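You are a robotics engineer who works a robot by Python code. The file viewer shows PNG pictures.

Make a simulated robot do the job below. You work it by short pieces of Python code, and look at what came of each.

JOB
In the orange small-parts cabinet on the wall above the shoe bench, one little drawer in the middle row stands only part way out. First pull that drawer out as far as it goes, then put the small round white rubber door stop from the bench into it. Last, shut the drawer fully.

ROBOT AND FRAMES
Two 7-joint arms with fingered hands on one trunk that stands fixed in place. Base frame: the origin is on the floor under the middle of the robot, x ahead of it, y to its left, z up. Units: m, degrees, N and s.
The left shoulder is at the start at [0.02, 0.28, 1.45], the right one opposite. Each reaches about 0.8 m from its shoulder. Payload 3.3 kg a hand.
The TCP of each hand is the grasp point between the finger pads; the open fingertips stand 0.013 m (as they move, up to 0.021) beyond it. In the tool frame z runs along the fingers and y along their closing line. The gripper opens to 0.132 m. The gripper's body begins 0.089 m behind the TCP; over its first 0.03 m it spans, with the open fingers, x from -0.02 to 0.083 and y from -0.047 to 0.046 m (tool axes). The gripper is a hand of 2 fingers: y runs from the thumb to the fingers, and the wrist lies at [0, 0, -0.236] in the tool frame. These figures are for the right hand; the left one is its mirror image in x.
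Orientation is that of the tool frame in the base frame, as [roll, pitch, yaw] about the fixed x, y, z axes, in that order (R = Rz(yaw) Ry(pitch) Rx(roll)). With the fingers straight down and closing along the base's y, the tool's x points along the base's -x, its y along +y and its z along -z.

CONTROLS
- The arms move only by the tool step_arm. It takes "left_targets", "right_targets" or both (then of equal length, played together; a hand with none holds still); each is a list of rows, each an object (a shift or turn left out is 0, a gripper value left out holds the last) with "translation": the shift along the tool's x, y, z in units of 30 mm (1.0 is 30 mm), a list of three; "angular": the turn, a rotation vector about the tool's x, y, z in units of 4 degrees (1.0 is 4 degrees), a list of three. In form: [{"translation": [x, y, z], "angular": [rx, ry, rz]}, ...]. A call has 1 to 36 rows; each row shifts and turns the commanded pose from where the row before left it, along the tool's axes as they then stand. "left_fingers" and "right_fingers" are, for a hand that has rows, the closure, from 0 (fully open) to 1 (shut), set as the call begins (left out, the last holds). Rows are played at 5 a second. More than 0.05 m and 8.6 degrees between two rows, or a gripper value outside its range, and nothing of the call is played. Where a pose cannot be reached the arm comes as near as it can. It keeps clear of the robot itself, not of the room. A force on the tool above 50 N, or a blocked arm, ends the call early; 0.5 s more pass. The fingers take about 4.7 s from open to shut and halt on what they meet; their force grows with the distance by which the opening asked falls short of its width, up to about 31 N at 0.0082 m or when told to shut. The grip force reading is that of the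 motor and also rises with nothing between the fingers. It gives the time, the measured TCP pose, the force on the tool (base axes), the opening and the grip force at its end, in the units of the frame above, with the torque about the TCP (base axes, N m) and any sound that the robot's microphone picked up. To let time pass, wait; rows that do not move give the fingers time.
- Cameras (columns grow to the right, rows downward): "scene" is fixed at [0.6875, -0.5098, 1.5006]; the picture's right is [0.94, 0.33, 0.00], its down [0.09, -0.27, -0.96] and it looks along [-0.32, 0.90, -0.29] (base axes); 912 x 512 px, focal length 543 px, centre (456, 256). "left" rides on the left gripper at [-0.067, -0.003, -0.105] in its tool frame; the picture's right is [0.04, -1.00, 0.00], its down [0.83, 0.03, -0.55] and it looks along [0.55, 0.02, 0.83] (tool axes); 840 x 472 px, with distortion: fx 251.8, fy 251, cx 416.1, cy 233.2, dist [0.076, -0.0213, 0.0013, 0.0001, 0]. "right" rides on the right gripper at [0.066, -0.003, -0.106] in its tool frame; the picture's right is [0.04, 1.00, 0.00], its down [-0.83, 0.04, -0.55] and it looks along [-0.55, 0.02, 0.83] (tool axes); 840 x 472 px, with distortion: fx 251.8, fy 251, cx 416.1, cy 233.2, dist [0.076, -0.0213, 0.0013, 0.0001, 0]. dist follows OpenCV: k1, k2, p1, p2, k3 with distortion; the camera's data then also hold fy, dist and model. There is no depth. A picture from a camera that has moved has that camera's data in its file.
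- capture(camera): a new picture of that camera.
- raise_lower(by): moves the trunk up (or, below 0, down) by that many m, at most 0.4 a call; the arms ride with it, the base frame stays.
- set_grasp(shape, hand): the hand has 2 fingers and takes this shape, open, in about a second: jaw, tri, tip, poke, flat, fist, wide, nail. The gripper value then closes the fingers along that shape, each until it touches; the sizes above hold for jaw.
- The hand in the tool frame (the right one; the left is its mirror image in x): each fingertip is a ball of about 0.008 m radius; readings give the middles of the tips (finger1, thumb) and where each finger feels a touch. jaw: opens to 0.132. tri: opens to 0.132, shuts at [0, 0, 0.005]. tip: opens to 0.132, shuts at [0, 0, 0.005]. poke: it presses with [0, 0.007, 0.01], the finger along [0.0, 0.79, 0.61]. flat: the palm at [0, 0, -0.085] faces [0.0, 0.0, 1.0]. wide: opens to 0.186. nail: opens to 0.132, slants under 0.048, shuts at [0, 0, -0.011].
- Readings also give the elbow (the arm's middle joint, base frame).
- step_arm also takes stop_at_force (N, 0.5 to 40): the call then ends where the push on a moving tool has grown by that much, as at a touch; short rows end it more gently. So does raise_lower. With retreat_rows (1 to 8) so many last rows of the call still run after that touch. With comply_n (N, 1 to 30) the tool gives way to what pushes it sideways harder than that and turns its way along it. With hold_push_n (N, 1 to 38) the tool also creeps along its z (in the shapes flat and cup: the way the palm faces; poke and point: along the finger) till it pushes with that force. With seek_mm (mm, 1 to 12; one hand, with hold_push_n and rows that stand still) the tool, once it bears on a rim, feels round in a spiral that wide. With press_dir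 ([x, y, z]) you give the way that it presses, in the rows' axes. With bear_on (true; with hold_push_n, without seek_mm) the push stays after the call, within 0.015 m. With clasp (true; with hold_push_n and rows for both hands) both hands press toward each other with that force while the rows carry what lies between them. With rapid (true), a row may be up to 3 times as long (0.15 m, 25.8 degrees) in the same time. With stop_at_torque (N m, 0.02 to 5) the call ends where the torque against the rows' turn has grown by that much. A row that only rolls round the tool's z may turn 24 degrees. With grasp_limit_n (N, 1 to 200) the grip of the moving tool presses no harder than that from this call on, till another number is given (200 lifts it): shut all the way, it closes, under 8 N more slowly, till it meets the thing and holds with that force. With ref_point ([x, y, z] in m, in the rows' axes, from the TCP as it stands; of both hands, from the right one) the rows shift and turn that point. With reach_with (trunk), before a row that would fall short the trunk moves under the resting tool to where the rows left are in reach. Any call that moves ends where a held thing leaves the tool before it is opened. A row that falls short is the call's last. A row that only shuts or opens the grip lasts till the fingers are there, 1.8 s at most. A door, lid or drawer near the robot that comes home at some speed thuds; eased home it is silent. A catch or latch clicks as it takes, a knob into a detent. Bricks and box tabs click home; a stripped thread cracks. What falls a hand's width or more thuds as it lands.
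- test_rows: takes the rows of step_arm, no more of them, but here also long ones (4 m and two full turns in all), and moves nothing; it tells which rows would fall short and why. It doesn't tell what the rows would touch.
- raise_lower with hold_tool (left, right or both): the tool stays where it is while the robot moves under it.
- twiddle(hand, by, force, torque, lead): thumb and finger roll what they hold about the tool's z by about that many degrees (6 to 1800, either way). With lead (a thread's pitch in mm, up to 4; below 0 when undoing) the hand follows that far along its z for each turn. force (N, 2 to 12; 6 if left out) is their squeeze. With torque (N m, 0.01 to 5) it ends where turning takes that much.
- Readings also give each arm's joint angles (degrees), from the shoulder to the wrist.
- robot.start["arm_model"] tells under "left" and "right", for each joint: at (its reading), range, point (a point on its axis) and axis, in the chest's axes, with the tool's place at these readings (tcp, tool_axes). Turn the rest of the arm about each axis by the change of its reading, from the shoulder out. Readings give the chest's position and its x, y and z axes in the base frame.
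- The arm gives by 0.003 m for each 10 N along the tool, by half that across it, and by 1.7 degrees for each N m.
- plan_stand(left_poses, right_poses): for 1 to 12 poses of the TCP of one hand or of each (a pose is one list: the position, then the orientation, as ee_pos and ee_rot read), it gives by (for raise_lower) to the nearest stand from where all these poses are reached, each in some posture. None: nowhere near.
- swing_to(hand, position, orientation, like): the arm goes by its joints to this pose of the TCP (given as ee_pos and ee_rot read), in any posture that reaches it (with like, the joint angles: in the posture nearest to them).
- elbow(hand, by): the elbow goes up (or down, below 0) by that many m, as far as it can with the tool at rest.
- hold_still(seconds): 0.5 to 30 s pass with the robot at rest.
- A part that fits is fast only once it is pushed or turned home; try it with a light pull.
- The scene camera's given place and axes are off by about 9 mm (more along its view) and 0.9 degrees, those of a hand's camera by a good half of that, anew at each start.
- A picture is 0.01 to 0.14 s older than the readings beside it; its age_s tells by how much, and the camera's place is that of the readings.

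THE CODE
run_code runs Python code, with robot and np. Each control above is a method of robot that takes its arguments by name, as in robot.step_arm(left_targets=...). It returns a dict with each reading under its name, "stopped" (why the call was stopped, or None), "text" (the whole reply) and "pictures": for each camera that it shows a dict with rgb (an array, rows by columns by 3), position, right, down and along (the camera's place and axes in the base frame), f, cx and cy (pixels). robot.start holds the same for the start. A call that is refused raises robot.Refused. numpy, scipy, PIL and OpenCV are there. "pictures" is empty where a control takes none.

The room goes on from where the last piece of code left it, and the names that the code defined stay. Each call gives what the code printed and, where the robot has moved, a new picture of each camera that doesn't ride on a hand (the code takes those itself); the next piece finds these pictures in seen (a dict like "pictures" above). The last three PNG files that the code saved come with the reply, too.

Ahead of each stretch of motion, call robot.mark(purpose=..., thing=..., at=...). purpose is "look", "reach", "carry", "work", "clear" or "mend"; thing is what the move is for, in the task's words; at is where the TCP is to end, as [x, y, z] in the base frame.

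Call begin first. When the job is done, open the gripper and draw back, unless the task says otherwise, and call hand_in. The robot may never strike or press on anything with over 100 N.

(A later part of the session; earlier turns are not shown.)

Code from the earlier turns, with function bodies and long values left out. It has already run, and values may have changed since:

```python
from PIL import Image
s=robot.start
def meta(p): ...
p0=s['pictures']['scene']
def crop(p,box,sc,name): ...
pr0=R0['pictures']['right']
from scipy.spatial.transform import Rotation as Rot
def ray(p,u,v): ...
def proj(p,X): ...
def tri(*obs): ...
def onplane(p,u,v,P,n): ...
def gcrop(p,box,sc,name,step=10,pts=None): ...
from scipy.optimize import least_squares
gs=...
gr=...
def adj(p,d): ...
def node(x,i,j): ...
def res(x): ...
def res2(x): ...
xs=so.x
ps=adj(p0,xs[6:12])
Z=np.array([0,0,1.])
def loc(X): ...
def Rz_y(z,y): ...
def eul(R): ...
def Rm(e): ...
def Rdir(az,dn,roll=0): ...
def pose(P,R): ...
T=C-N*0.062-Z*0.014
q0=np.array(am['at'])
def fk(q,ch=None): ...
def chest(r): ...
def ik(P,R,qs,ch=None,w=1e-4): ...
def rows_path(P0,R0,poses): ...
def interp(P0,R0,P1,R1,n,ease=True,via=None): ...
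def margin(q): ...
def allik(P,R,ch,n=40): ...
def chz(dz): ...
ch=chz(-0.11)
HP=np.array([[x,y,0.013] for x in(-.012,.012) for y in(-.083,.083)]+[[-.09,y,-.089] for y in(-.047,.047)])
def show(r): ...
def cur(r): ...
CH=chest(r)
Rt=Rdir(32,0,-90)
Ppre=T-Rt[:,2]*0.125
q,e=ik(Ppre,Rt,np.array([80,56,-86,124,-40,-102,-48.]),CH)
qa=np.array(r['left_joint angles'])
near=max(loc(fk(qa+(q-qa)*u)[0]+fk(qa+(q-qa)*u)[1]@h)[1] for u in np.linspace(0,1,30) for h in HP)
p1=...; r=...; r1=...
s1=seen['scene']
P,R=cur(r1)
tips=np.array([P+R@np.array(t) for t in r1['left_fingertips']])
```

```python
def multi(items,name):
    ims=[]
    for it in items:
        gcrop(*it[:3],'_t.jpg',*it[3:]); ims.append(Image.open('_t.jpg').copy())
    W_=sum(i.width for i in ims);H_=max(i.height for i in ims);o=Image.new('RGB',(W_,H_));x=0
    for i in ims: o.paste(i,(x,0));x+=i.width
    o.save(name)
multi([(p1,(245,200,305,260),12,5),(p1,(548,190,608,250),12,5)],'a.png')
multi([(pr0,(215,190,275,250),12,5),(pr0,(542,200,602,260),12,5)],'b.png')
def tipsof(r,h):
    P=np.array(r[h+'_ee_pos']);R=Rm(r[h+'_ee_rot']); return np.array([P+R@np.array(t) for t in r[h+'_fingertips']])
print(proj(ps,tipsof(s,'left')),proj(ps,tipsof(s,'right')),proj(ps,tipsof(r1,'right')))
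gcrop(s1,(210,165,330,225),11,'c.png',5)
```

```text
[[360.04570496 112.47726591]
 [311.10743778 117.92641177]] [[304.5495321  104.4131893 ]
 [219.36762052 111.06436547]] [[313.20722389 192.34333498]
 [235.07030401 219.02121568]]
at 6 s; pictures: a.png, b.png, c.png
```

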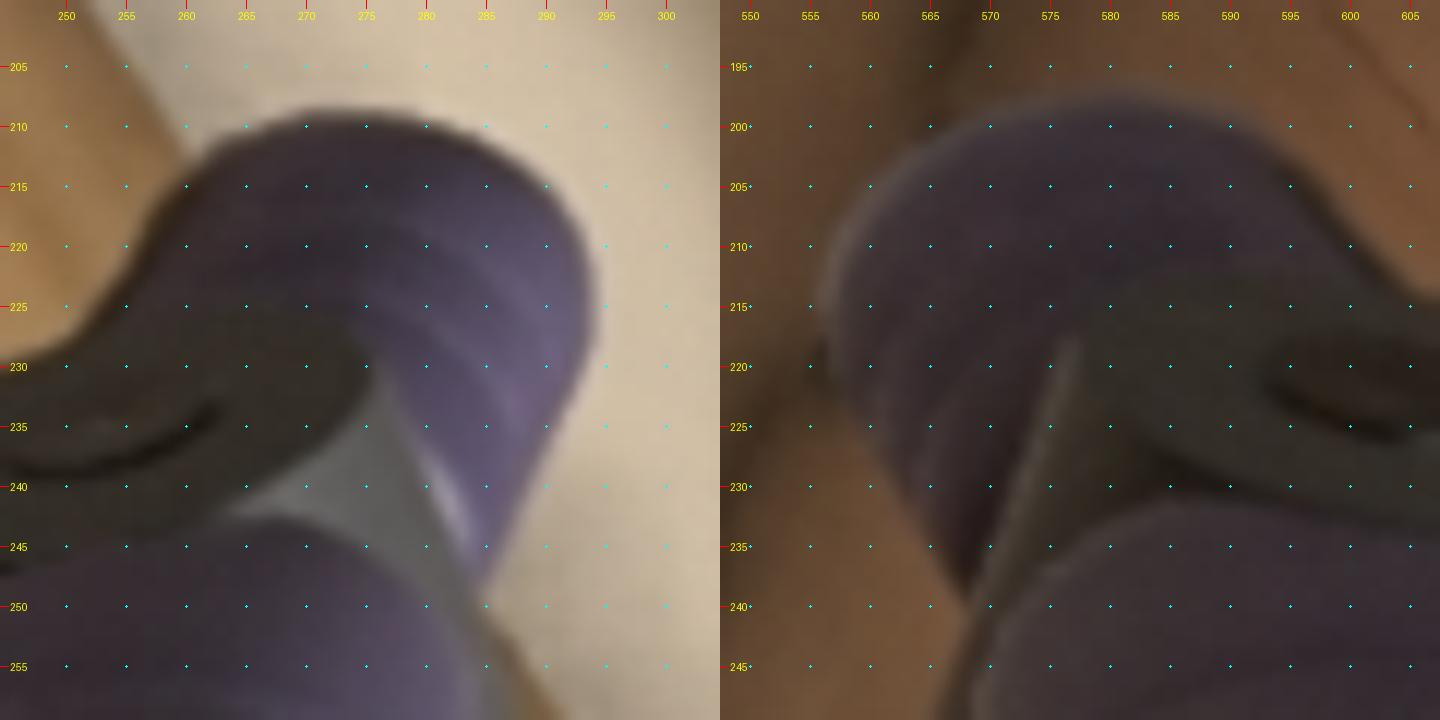

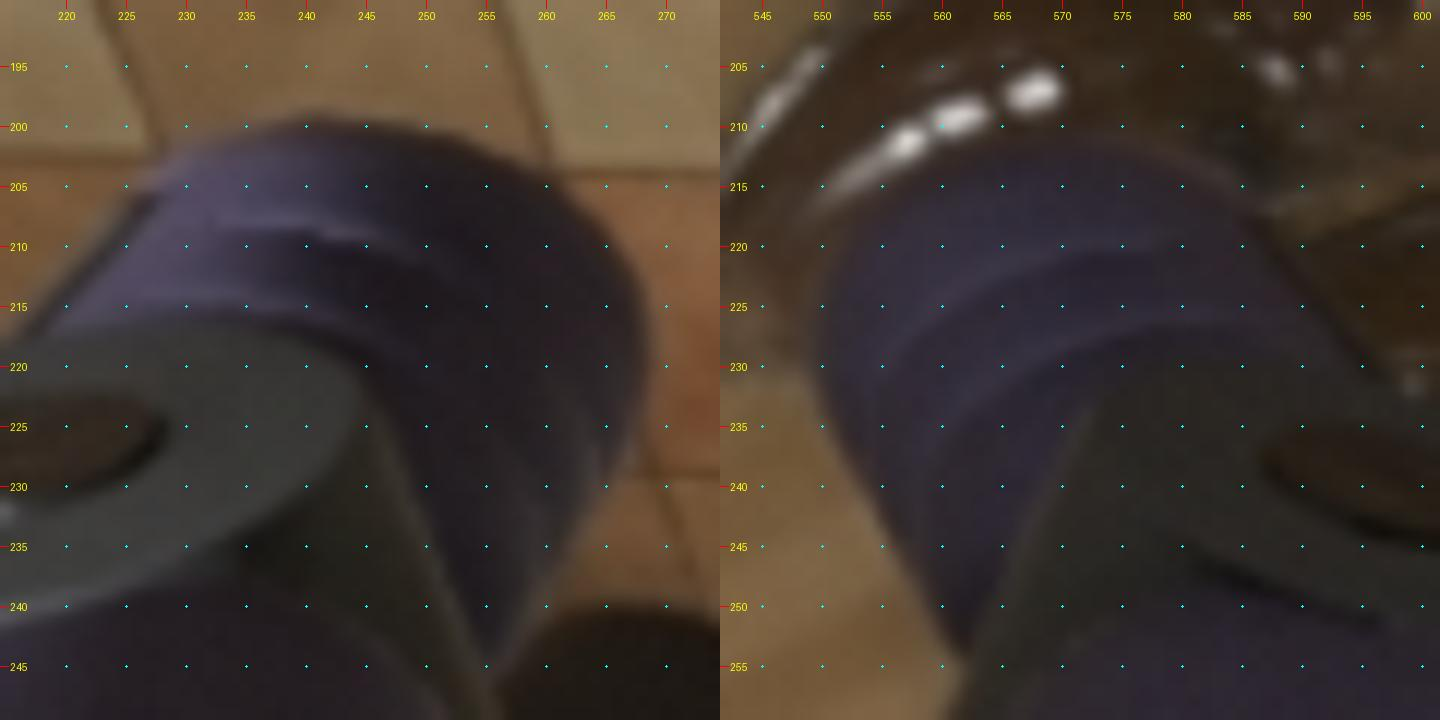

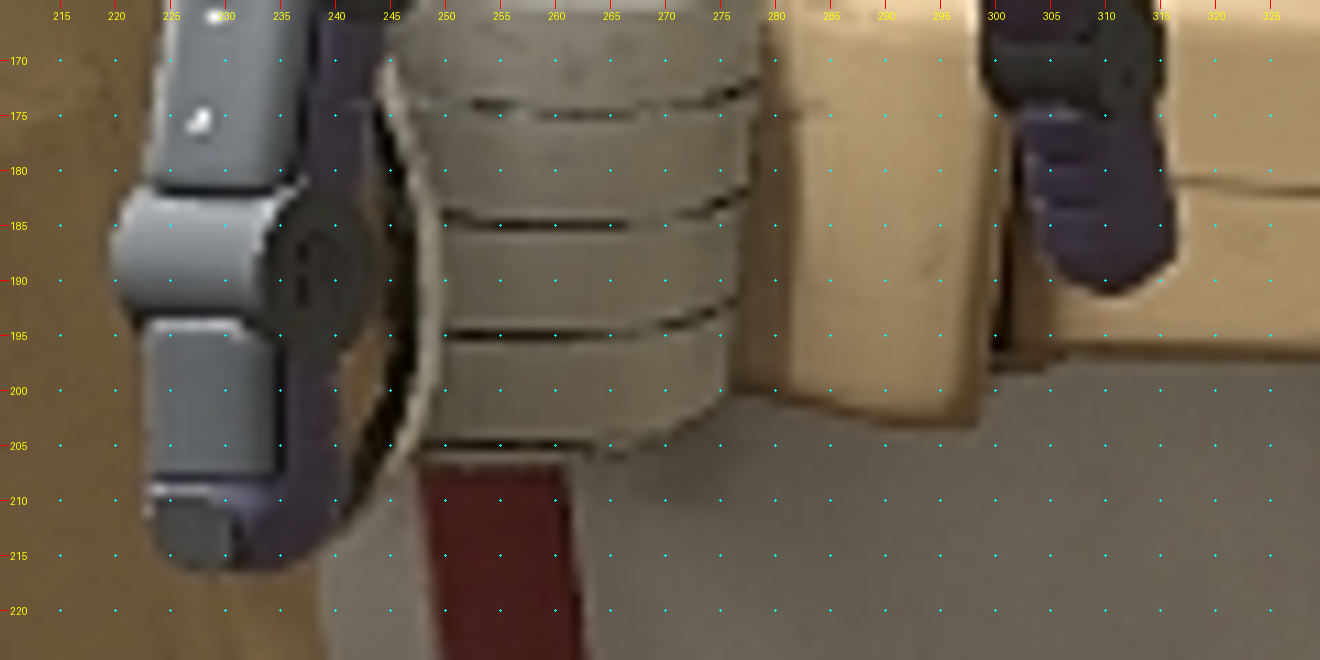

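```python
def adjc(p,d):
    q=dict(p); B=np.stack([p['right'],p['down'],p['along']],1)
    q['position']=np.array(p['position'])+B@d[:3]; B2=B@Rot.from_rotvec(d[3:]).as_matrix()
    q['right'],q['down'],q['along']=B2.T; return q
g1={(2,3):(321,74.7),(2,2):(388.5,72.5),(2,1):(458.2,69),(2,0):(529.3,64.7),(3,3):(347.8,171),(3,1):(451.5,167.6),(3,0):(502.3,165.3),(4,3):(364,228),(4,2):(404.5,227.3),(4,1):(446.2,226.2),(4,0):(488,225),(5,3):(374.7,267.2),(5,2):(408.3,266.8),(5,1):(443.3,266.2),(5,0):(478.7,265.3),(6,3):(381.7,295.7),(6,0):(472.2,294.3)}
CI={'scene':0,'right':1,'left':2}
grid_obs=[('scene',p0,gs,0.5),('right',pr0,gr,0.7),('left',p1,g1,0.6)]
known=[]
def addk(c,p,X,uvs,sg):
    for x,uv in zip(X,uvs): known.append((c,p,x,uv,sg))
addk('scene',p0,tipsof(s,'left'),[(357,107),(309,111.5)],1.0)
addk('scene',p0,tipsof(s,'right'),[(301.5,97.3),(216.5,101.5)],1.2)
addk('scene',p0,tipsof(r1,'right'),[(310.2,185),(232.5,208.5)],1.2)
addk('scene',p0,tipsof(r1,'left'),[(534.2,261.3),(537.3,180.3)],0.6)
addk('left',p1,tipsof(r1,'left'),[(275.3,225.3),(577.5,215.3)],1.5)
addk('right',pr0,tipsof(s,'right'),[(569.3,228.3),(246.5,218.5)],1.5)
fr={'stop':[('scene',p0,(586,433.3),.5),('right',pr0,(500.8,231),.5),('left',p1,(81.5,357.5),1.2)],
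'cork':[('scene',p0,(656,450.5),.5),('right',pr0,(484.7,261.2),.5),('left',p1,(198.7,338.3),1)],
'dTL':[('scene',p0,(593.5,197),.7),('left',p1,(455.8,95.3),.6)],
'dTR':[('scene',p0,(629.5,206.5),.5),('left',p1,(448.5,188.3),.6)],
'dBR':[('scene',p0,(627,236.3),.5),('left',p1,(399.7,189.8),.6)],
'tabR':[('scene',p0,(606,225.5),1),('left',p1,(413.3,175.5),.7)],
}
def solve(x0=None):
    def f(x):
        D=x[6:24].reshape(3,6); r=[]
        for c,p,g,sg in grid_obs:
            r+=list(((proj(adjc(p,D[CI[c]]),[node(x,*k) for k in g])-np.array(list(g.values())))/sg).ravel())
        for c,p,X,uv,sg in known: r+=list((proj(adjc(p,D[CI[c]]),X)[0]-uv)/sg)
        for i,ob in enumerate(fr.values()):
            for c,p,uv,sg in ob: r+=list((proj(adjc(p,D[CI[c]]),x[24+3*i:27+3*i])[0]-uv)/sg)
        r+=list(D[0,:3]/[.006,.006,.01])+list(D[0,3:]/np.radians(.6))
        for k in(1,2): r+=list(D[k,:3]/[.0035,.0035,.006])+list(D[k,3:]/np.radians(.35))
        return np.array(r)
    x0=np.r_[xs[:6],np.zeros(18),np.concatenate([tri(*[(p,*uv) for c,p,uv,sg in ob])[0] for ob in fr.values()])]
    so=least_squares(f,x0,loss='soft_l1'); x=so.x
    sd=np.sqrt(np.diag(np.linalg.inv(so.jac.T@so.jac)))
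    print('rms',np.sqrt(np.mean(so.fun**2)),'cab',x[:6].round(4),np.degrees(x[3]),sd[:6].round(4))
    D=x[6:24].reshape(3,6); print(np.c_[D[:,:3]*1000,np.degrees(D[:,3:])].round(2))
    pts={k:x[24+3*i:27+3*i] for i,k in enumerate(fr)}
    return x,D,pts,sd,so
xb,D,pts,sd,so=solve()
a=xb[3]; E=np.array([np.sin(a),-np.cos(a),0]); N=np.array([np.cos(a),np.sin(a),0]); C=node(xb,2.5,1.5); print('C',C)
for i,(k,v) in enumerate(pts.items()): print(k,v.round(4),loc(v),sd[24+3*i:27+3*i].round(4))
n0=2*sum(len(g[2]) for g in grid_obs); print(so.fun[n0:-18].round(1))
pl=adjc(p1,D[2]); ps=adjc(p0,D[0])
fN=np.mean([loc(pts[k])[1] for k in('dTL','dTR','dBR')])
Xr=onplane(pl,409,135.7,C+N*fN,N); print('tab root left',loc(Xr)); print('tab tip left',loc(onplane(pl,409.7,146.3,Xr,E)), 'tip right',loc(onplane(pl,411.2,175.7,C-E*loc(Xr)[0],E)))
```

```text
rms 0.8281534702318513 cab [0.497  0.7065 1.3576 0.7821 0.1048 0.0653] 44.81249456795992 [0.0012 0.0013 0.0007 0.0035 0.0002 0.0002]
[[  1.34   8.4  -14.72  -1.1    0.27   0.94]
 [  1.88  -0.81  11.72  -0.07   0.17   0.27]
 [ -6.13  -0.97   1.66  -0.02  -0.03  -0.24]]
C [0.6817105  0.520646   1.25953076]
stop [0.643  0.2918 0.9223] [ 0.1351 -0.1887 -0.3372] [0.0012 0.0013 0.0014]
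cork [0.7541 0.26   0.9365] [ 0.2359 -0.1323 -0.323 ] [0.0014 0.0016 0.0014]
dTL [0.6126 0.5184 1.2854] [-0.0471 -0.0506  0.0259] [0.0015 0.0012 0.0008]
dTR [0.68   0.452  1.2851] [ 0.0475 -0.0496  0.0256] [0.0012 0.0012 0.0008]
dBR [0.6801 0.4521 1.2306] [ 0.0475 -0.0495 -0.0289] [0.0012 0.0012 0.0009]
tabR [0.6423 0.4599 1.2473] [ 0.0153 -0.0708 -0.0122] [0.0019 0.0012 0.0009]
[-0.4  0.1 -1.1  0.1 -0.4 -0.2  0.3  0.3 -0.4 -0.8 -0.1 -0.1  0.1 -0.
  0.1  0.7  0.7 -0.9 -0.7  0.5  0.  -0.5  0.3  0.3 -0.   0.1  0.3  0.
  0.1  0.1  0.1  0.1  0.6 -0.3  0.3  0.3 -0.  -0.1 -0.   0.  -0.  -0.
 -0.   0.  -0.   0.4  0.3 -0.1  0.  -0.6 -0.2  0.1]
tab root left [-0.0144 -0.0499 -0.015 ]
tab tip left [-0.0144 -0.0701 -0.014 ] tip right [ 0.0144 -0.0723 -0.0141]
at 6 s; pictures: none, as the robot has not moved
```

```python
def move(poses,test=True,**kw):
    global r
    P0,R0=cur(r); rows=rows_path(P0,R0,poses)
    if test:
        t=robot.test_rows(left_targets=rows)['text']
        if 'would fall short' in t: print('NOT PLAYED',t); return None
    r=robot.step_arm(left_targets=rows,**kw); show(r); return r
def cap(name='l.png'):
    p=robot.capture(camera='left')['pictures']['left']; Image.fromarray(p['rgb']).resize((1680,944),Image.BICUBIC).save(name); return p
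Rg=Rdir(37,0,-90)
G=C-N*0.0625-Z*0.0142-Rg[:,2]*0.005
print(G)
robot.mark(purpose='reach',thing='pull tab of the part-open drawer',at=[float(v) for v in G])
P,R=cur(r)
print(robot.test_rows(left_targets=rows_path(P,R,interp(P,R,G,Rg,8)+interp(G,Rg,G-N*0.11,Rg,8)))['text'])
if move(interp(P,R,G-N*0.028,Rg,17),left_fingers=0.865):
    p2=cap(); r2=r
    tabc=[C+E*e+N*n+Z*z for e in(-.015,.015) for n in(-.05,-.0705) for z in(-.0122,-.0162)]
    gcrop(p2,(350,120,500,270),7,'a.png',10,pts=proj(adjc(p2,D[2]),tabc+list(tipsof(r,'left'))))
```

```text
[0.63337876 0.47358762 1.24533076]
every row is in reach
left fingertips at the last pose, as now bent (base frame): [[0.56, 0.4, 1.172], [0.559, 0.399, 1.321]]
stopped None
time_s 10.2
left_ee_pos [0.6142, 0.4533, 1.2463]
left_ee_rot [-89.8, 0.0, -52.8]
left_contact_force [-0.6, 0.7, 0.0]
left_wrist_torque [0.0, -0.01, 0.01]
left_width 0.0187
left_grip_force 0.1
left_fingertips [[-0.0003, 0.0167, 0.005], [0.0, -0.0174, 0.0033]]
left_joint angles [97.6, 42.7, -109.6, 93.9, -49.2, -85.5, -25.7]
left_elbow [0.2497, 0.4589, 1.3617]
chest position [0.0047, 0.0016, 1.3397]
loc [ 0.0002 -0.0954 -0.0132]
at 10 s; pictures: scene, l.png, a.png
```

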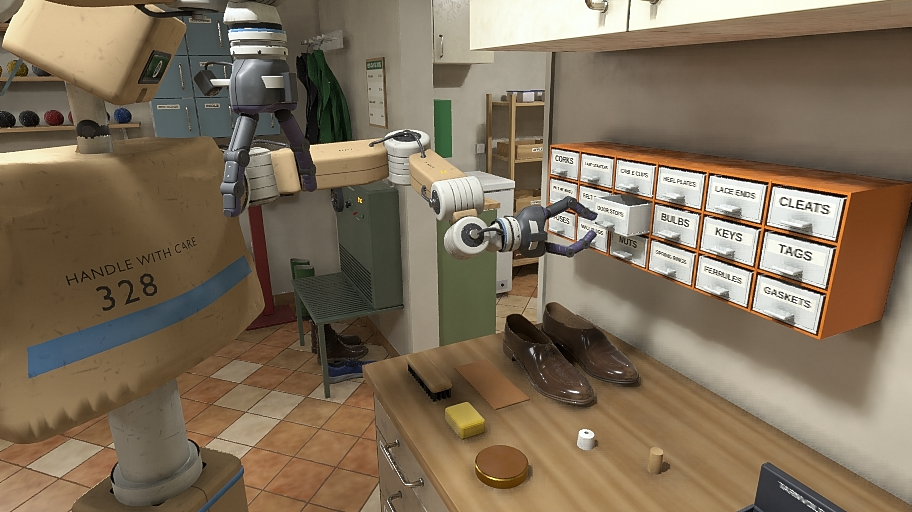

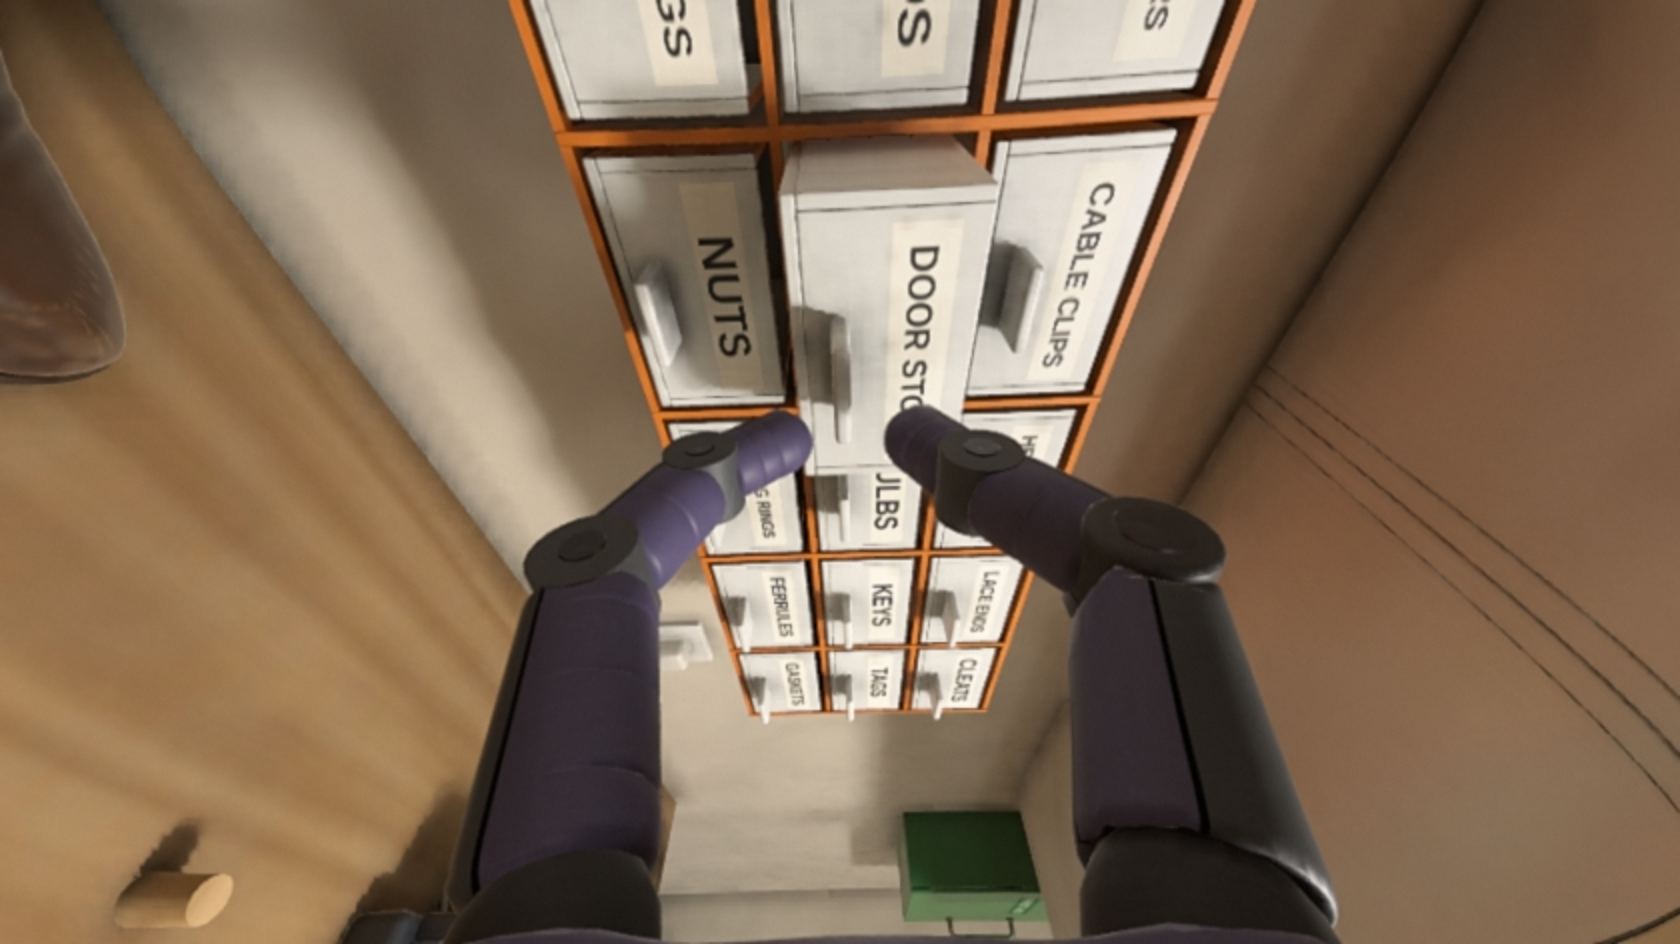

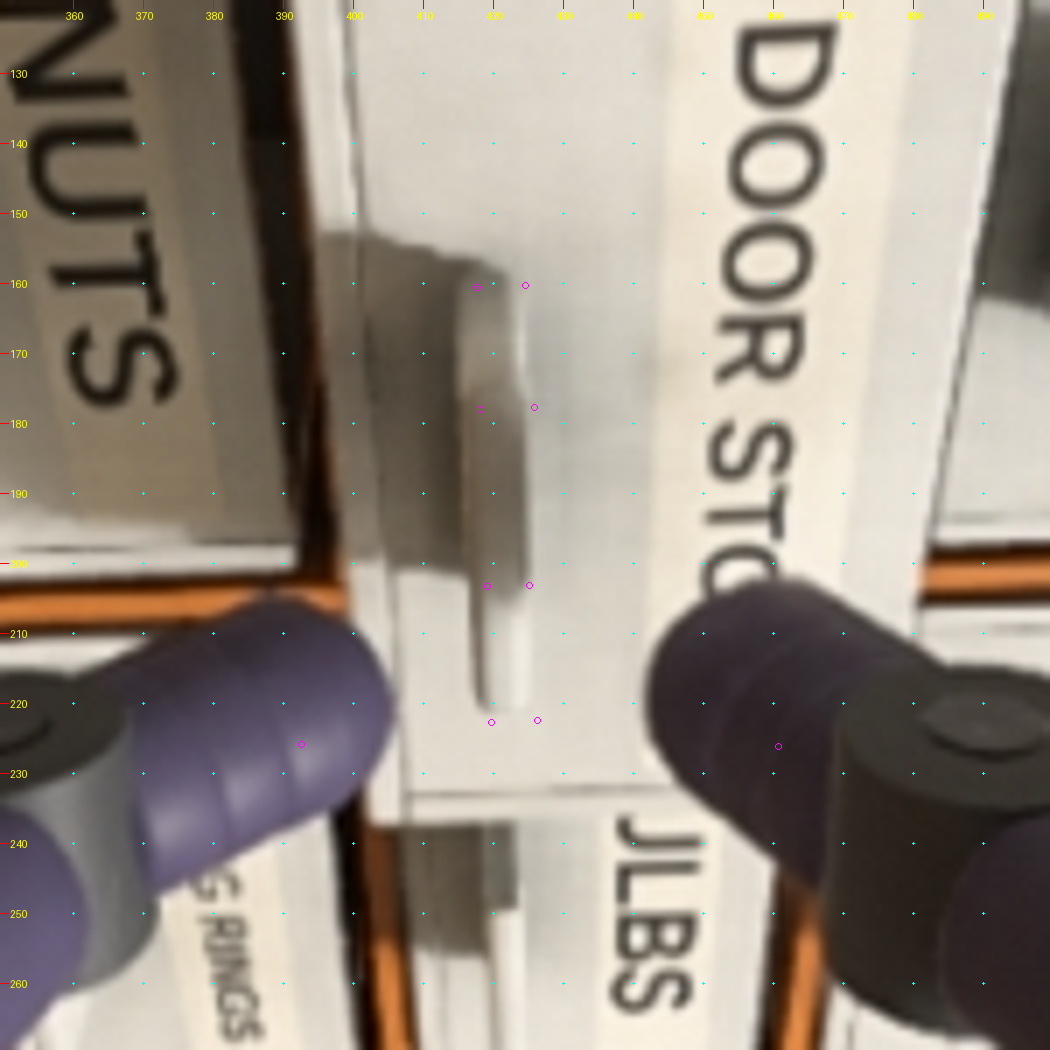

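```python
P,R=cur(r)
move(interp(P,R,G,Rg,5),stop_at_force=5)
if r['stopped'] is None:
    r=robot.step_arm(left_targets=[{},{}],left_fingers=1.0,grasp_limit_n=22); print(r['text'])
p3=cap(); r3=r
s3=robot.capture(camera='scene')['pictures']['scene']; gcrop(s3,(550,175,670,270),9,'a.png',10)
```

```text
stopped None
time_s 11.7
left_ee_pos [0.6325, 0.4748, 1.2455]
left_ee_rot [-89.7, 0.0, -53.3]
left_contact_force [0.3, -0.2, -0.1]
left_wrist_torque [-0.03, 0.01, -0.01]
left_width 0.0187
left_grip_force 0.0
left_fingertips [[-0.0003, 0.0167, 0.005], [0.0, -0.0174, 0.0033]]
left_joint angles [105.1, 39.3, -124.8, 88.4, -41.0, -77.3, -23.4]
left_elbow [0.2572, 0.4471, 1.387]
chest position [0.0047, 0.0017, 1.3397]
loc [-0.0022 -0.0672 -0.014 ]
time_s: 13.1
left_ee_pos: [0.6325, 0.4749, 1.2456]
left_ee_rot: [-89.8, 0.0, -53.3]
left_contact_force: [0.9, 0.9, -0.2]
left_mean force: [0.24, 0.04, 0.02]
left_wrist_torque: [-0.02, 0.03, -0.03]
left_width: 0.0024
left_grip_force: 22.1
left_shape: jaw
left_fingertips: [[-0.0004, 0.0077, 0.0056], [-0.0003, -0.0077, 0.0039]]
left_touch: [[-0.0001, 0.0027, 0.0049], [0.0002, -0.0024, 0.0042]]
left_joint angles: [105.1, 39.4, -124.7, 88.4, -41.1, -77.3, -23.4]
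left_elbow: [0.2572, 0.4471, 1.387]
right_ee_pos: [0.284, 0.0085, 1.376]
right_ee_rot: [-179.8, -0.1, -180.0]
right_contact_force: [-0.1, 0.2, 0.2]
right_mean force: [-0.11, -0.12, -0.02]
right_wrist_torque: [0.02, 0.01, 0.04]
right_width: 0.1317
right_grip_force: 0.1
right_shape: jaw
right_fingertips: [[0.0004, 0.0743, 0.0039], [-0.0008, -0.0738, 0.0045]]
right_joint angles: [165.4, -18.1, -123.0, 68.9, -56.3, 86.4, 92.4]
right_elbow: [0.1046, -0.1649, 1.5967]
left joints allow a turn about the tool's z of: [180.0, -360.0]
trunk travel left (down, up): [-0.621, 0.14]
chest position: [0.0048, 0.0018, 1.3397]
chest axes: [[1.0, 0.0, -0.0068], [0.0, 1.0, -0.002], [0.0068, 0.002, 1.0]]
at 13 s; pictures: scene, l.png, a.png
```

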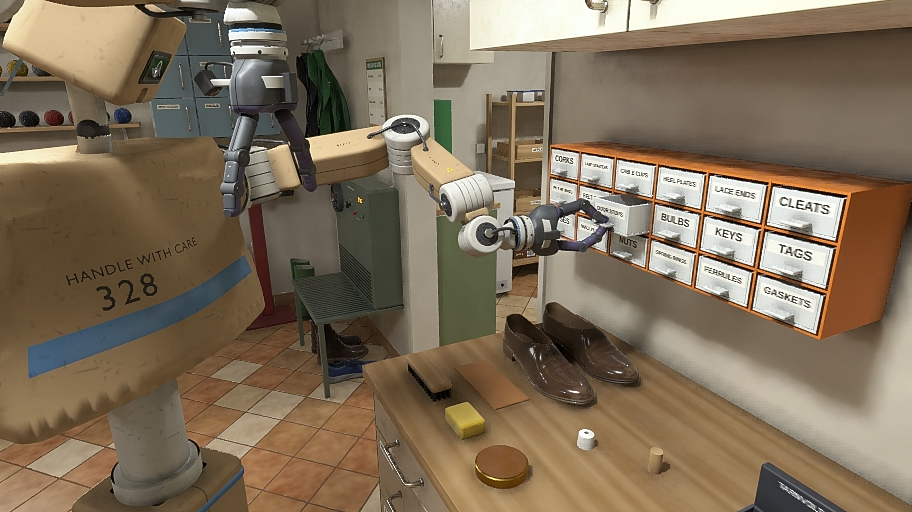

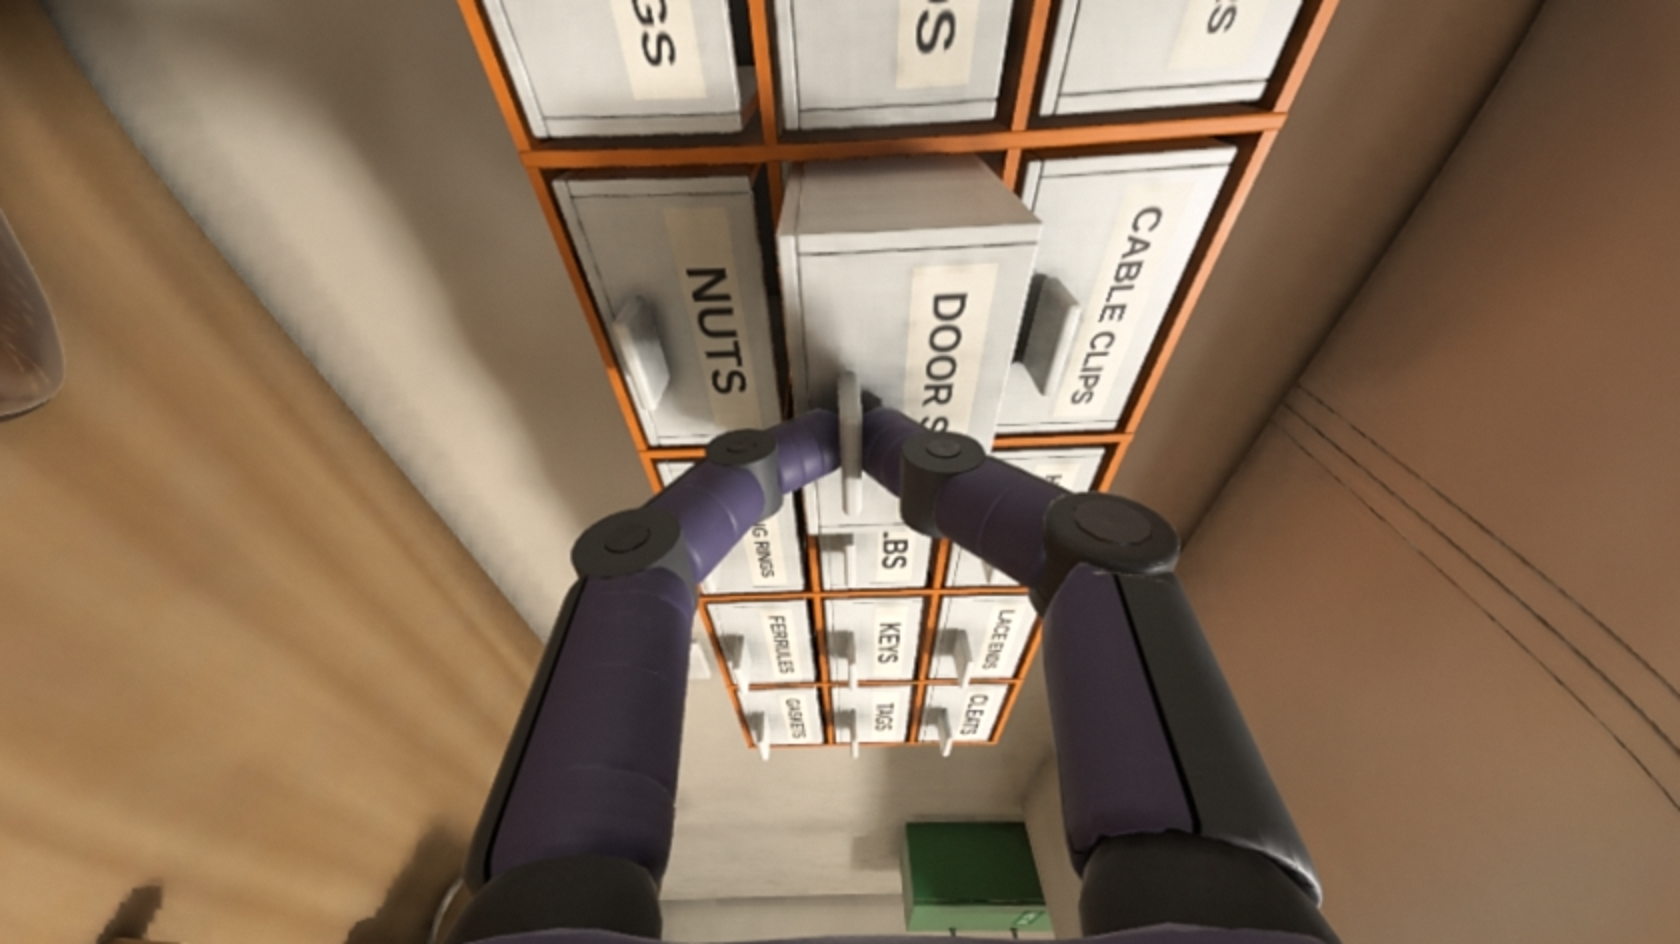

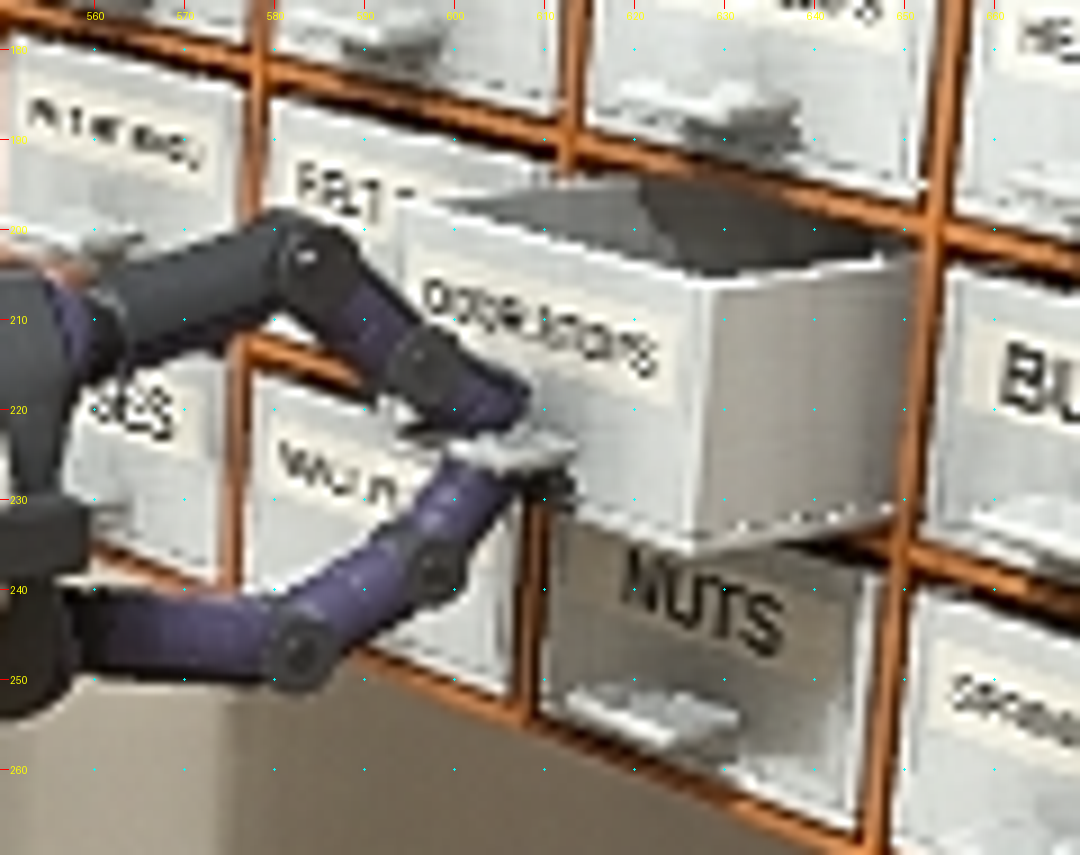

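```python
P,R=cur(r); Pgrip=P.copy()
robot.mark(purpose='work',thing='pull the drawer out as far as it goes',at=[float(v) for v in P-N*0.07])
move(interp(P,R,P-N*0.07,R,20,ease=False),stop_at_force=6)
print([l for l in r['text'].split('\n') if not l.startswith('right')])
print('moved',loc(cur(r)[0])-loc(Pgrip))
p4=cap(); r4=r
s4=robot.capture(camera='scene')['pictures']['scene']; gcrop(s4,(530,175,670,275),9,'a.png',10)
```

```text
stopped stopped in row 19 (left hand): the force on the tool changed by as much as was asked; the commanded pose now lies on the row's line, as far along as the tool got
time_s 17.5
left_ee_pos [0.5914, 0.4329, 1.2465]
left_ee_rot [-89.8, 0.0, -53.3]
left_contact_force [0.8, -0.5, 1.4]
left_wrist_torque [0.01, 0.0, 0.01]
left_width 0.0019
left_grip_force 22.3
left_fingertips [[0.0003, 0.0063, 0.0047], [0.0002, -0.0086, 0.0038]]
left_joint angles [87.9, 45.6, -94.7, 101.1, -51.6, -93.9, -32.4]
left_elbow [0.2414, 0.4682, 1.3276]
chest position [0.0046, 0.0018, 1.3397]
left_touch [[-0.0008, 0.0018, 0.005], [-0.0005, -0.0034, 0.0041]]
loc [-0.0014 -0.1259 -0.013 ]
['time_s: 17.5', 'left_ee_pos: [0.5914, 0.4329, 1.2465]', 'left_ee_rot: [-89.8, 0.0, -53.3]', 'left_contact_force: [0.8, -0.5, 1.4]', 'left_wrist_torque: [0.01, 0.0, 0.01]', 'left_width: 0.0019', 'left_grip_force: 22.3', 'left_shape: jaw', 'left_fingertips: [[0.0003, 0.0063, 0.0047], [0.0002, -0.0086, 0.0038]]', 'left_touch: [[-0.0008, 0.0018, 0.005], [-0.0005, -0.0034, 0.0041]]', 'left_joint angles: [87.9, 45.6, -94.7, 101.1, -51.6, -93.9, -32.4]', 'left_elbow: [0.2414, 0.4682, 1.3276]', "left joints allow a turn about the tool's z of: [160.0, -290.0]", 'trunk travel left (down, up): [-0.621, 0.14]', 'chest position: [0.0046, 0.0018, 1.3397]', 'chest axes: [[1.0, 0.0, -0.0067], [0.0,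 1.0, -0.002], [0.0067, 0.002, 1.0]]', "stopped in row 19 (left hand): the force on the tool changed by as much as was asked; the commanded pose now lies on the row's line, as far along as the tool got"]
moved [ 0.0008 -0.0587  0.0009]
at 17 s; pictures: scene, l.png, a.png
```

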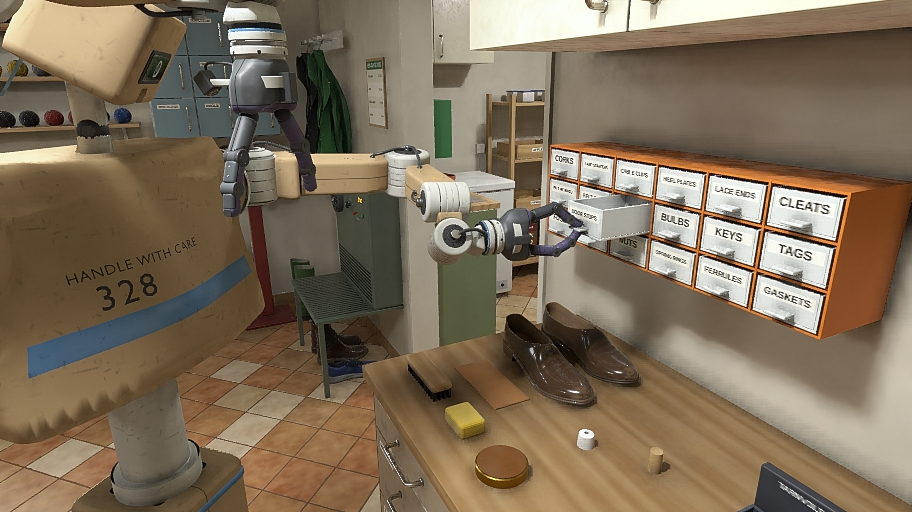

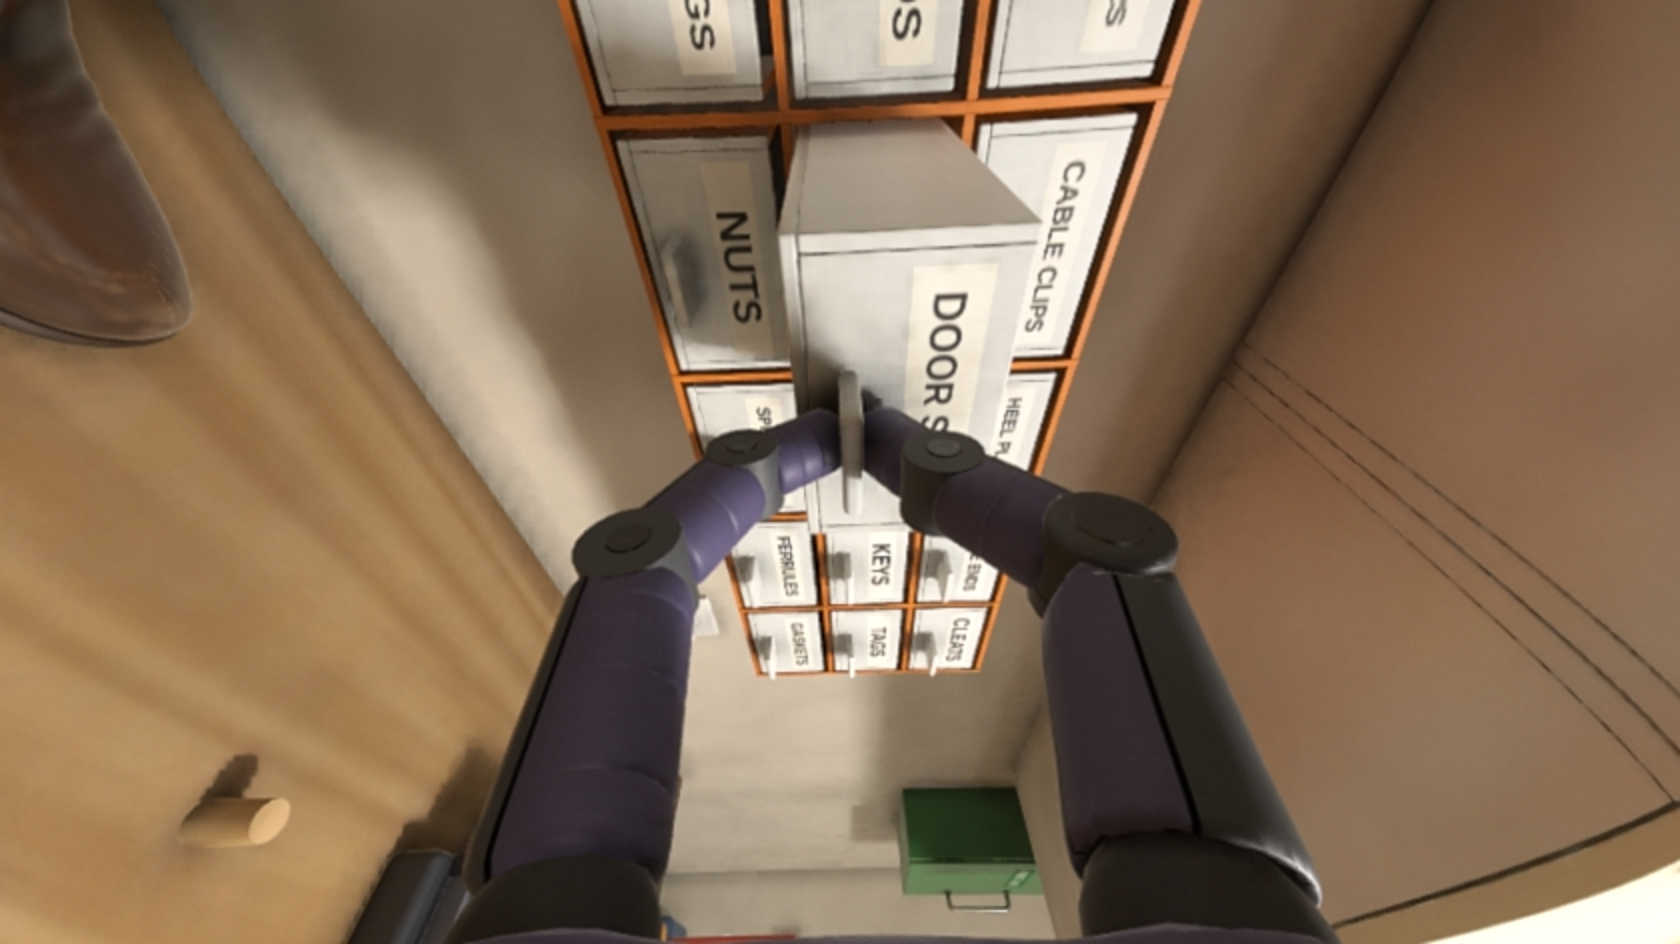

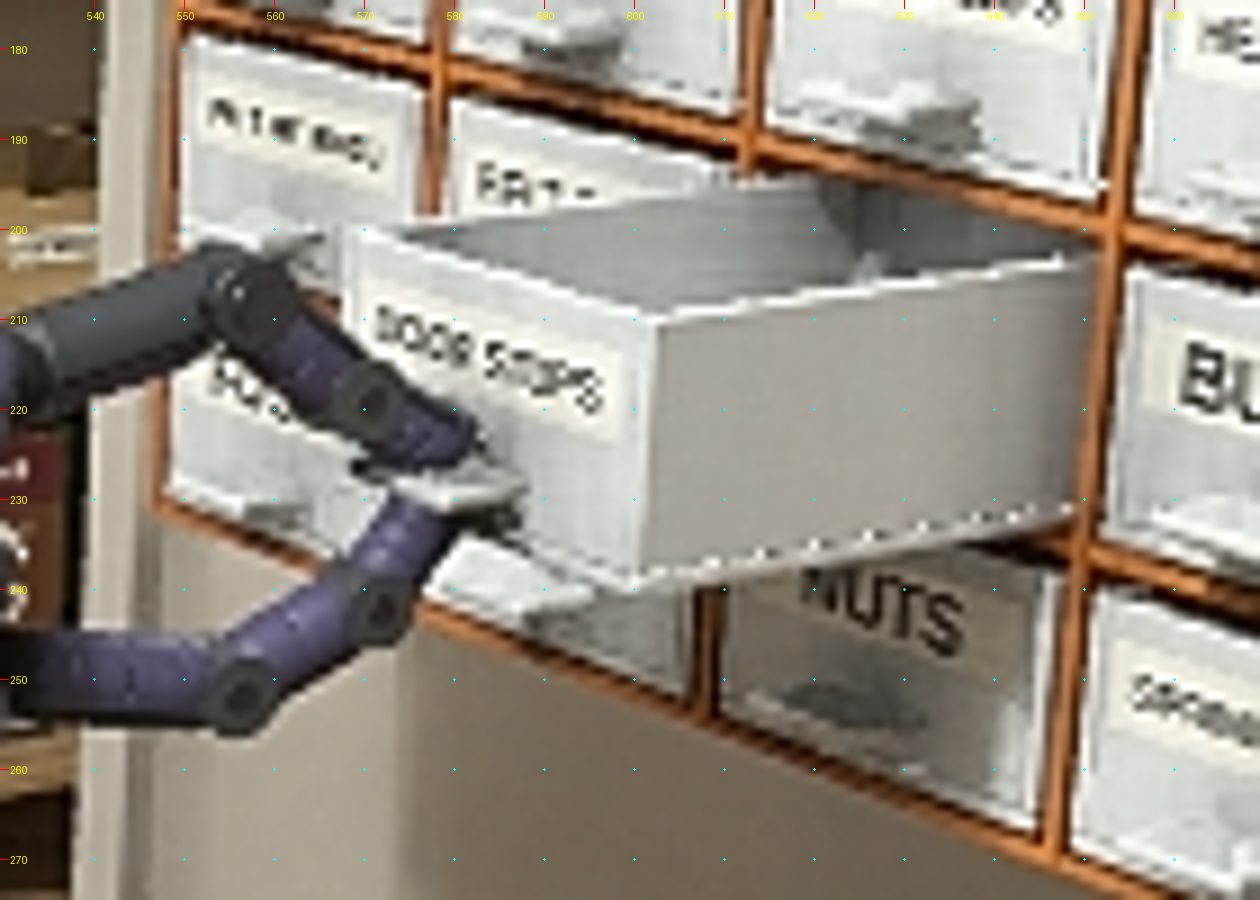

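```python
P,R=cur(r)
move(interp(P,R,P-N*0.0035,R,2,ease=False)+[(P-N*0.0035,R)]*2,test=False)
F=np.array(r['left_mean force']); print('force E,N,Z',F@E,F@N,F[2],'moved',loc(cur(r)[0])-loc(P))
s5=robot.capture(camera='scene')['pictures']['scene']
multi([(s4,(570,195,630,250),12,5),(s5,(570,195,630,250),12,5)],'a.png')
```

```text
stopped None
time_s 18.3
left_ee_pos [0.591, 0.4325, 1.2465]
left_ee_rot [-89.8, -0.1, -53.2]
left_contact_force [5.0, 4.3, 0.6]
left_wrist_torque [-0.01, 0.0, 0.02]
left_width 0.0018
left_grip_force 21.4
left_fingertips [[0.0003, 0.0059, 0.0048], [0.0002, -0.0086, 0.0038]]
left_joint angles [86.9, 45.7, -93.2, 101.6, -51.4, -94.7, -33.4]
left_elbow [0.2448, 0.4694, 1.3235]
chest position [0.0063, 0.0049, 1.3393]
left_touch [[0.0003, 0.0018, 0.0052], [-0.0002, -0.0029, 0.0048]]
loc [-0.0014 -0.1265 -0.013 ]
force E,N,Z 0.35127683313817315 7.178321850300418 1.3 moved [ 0.     -0.0006  0.    ]
at 18 s; pictures: scene, a.png
```

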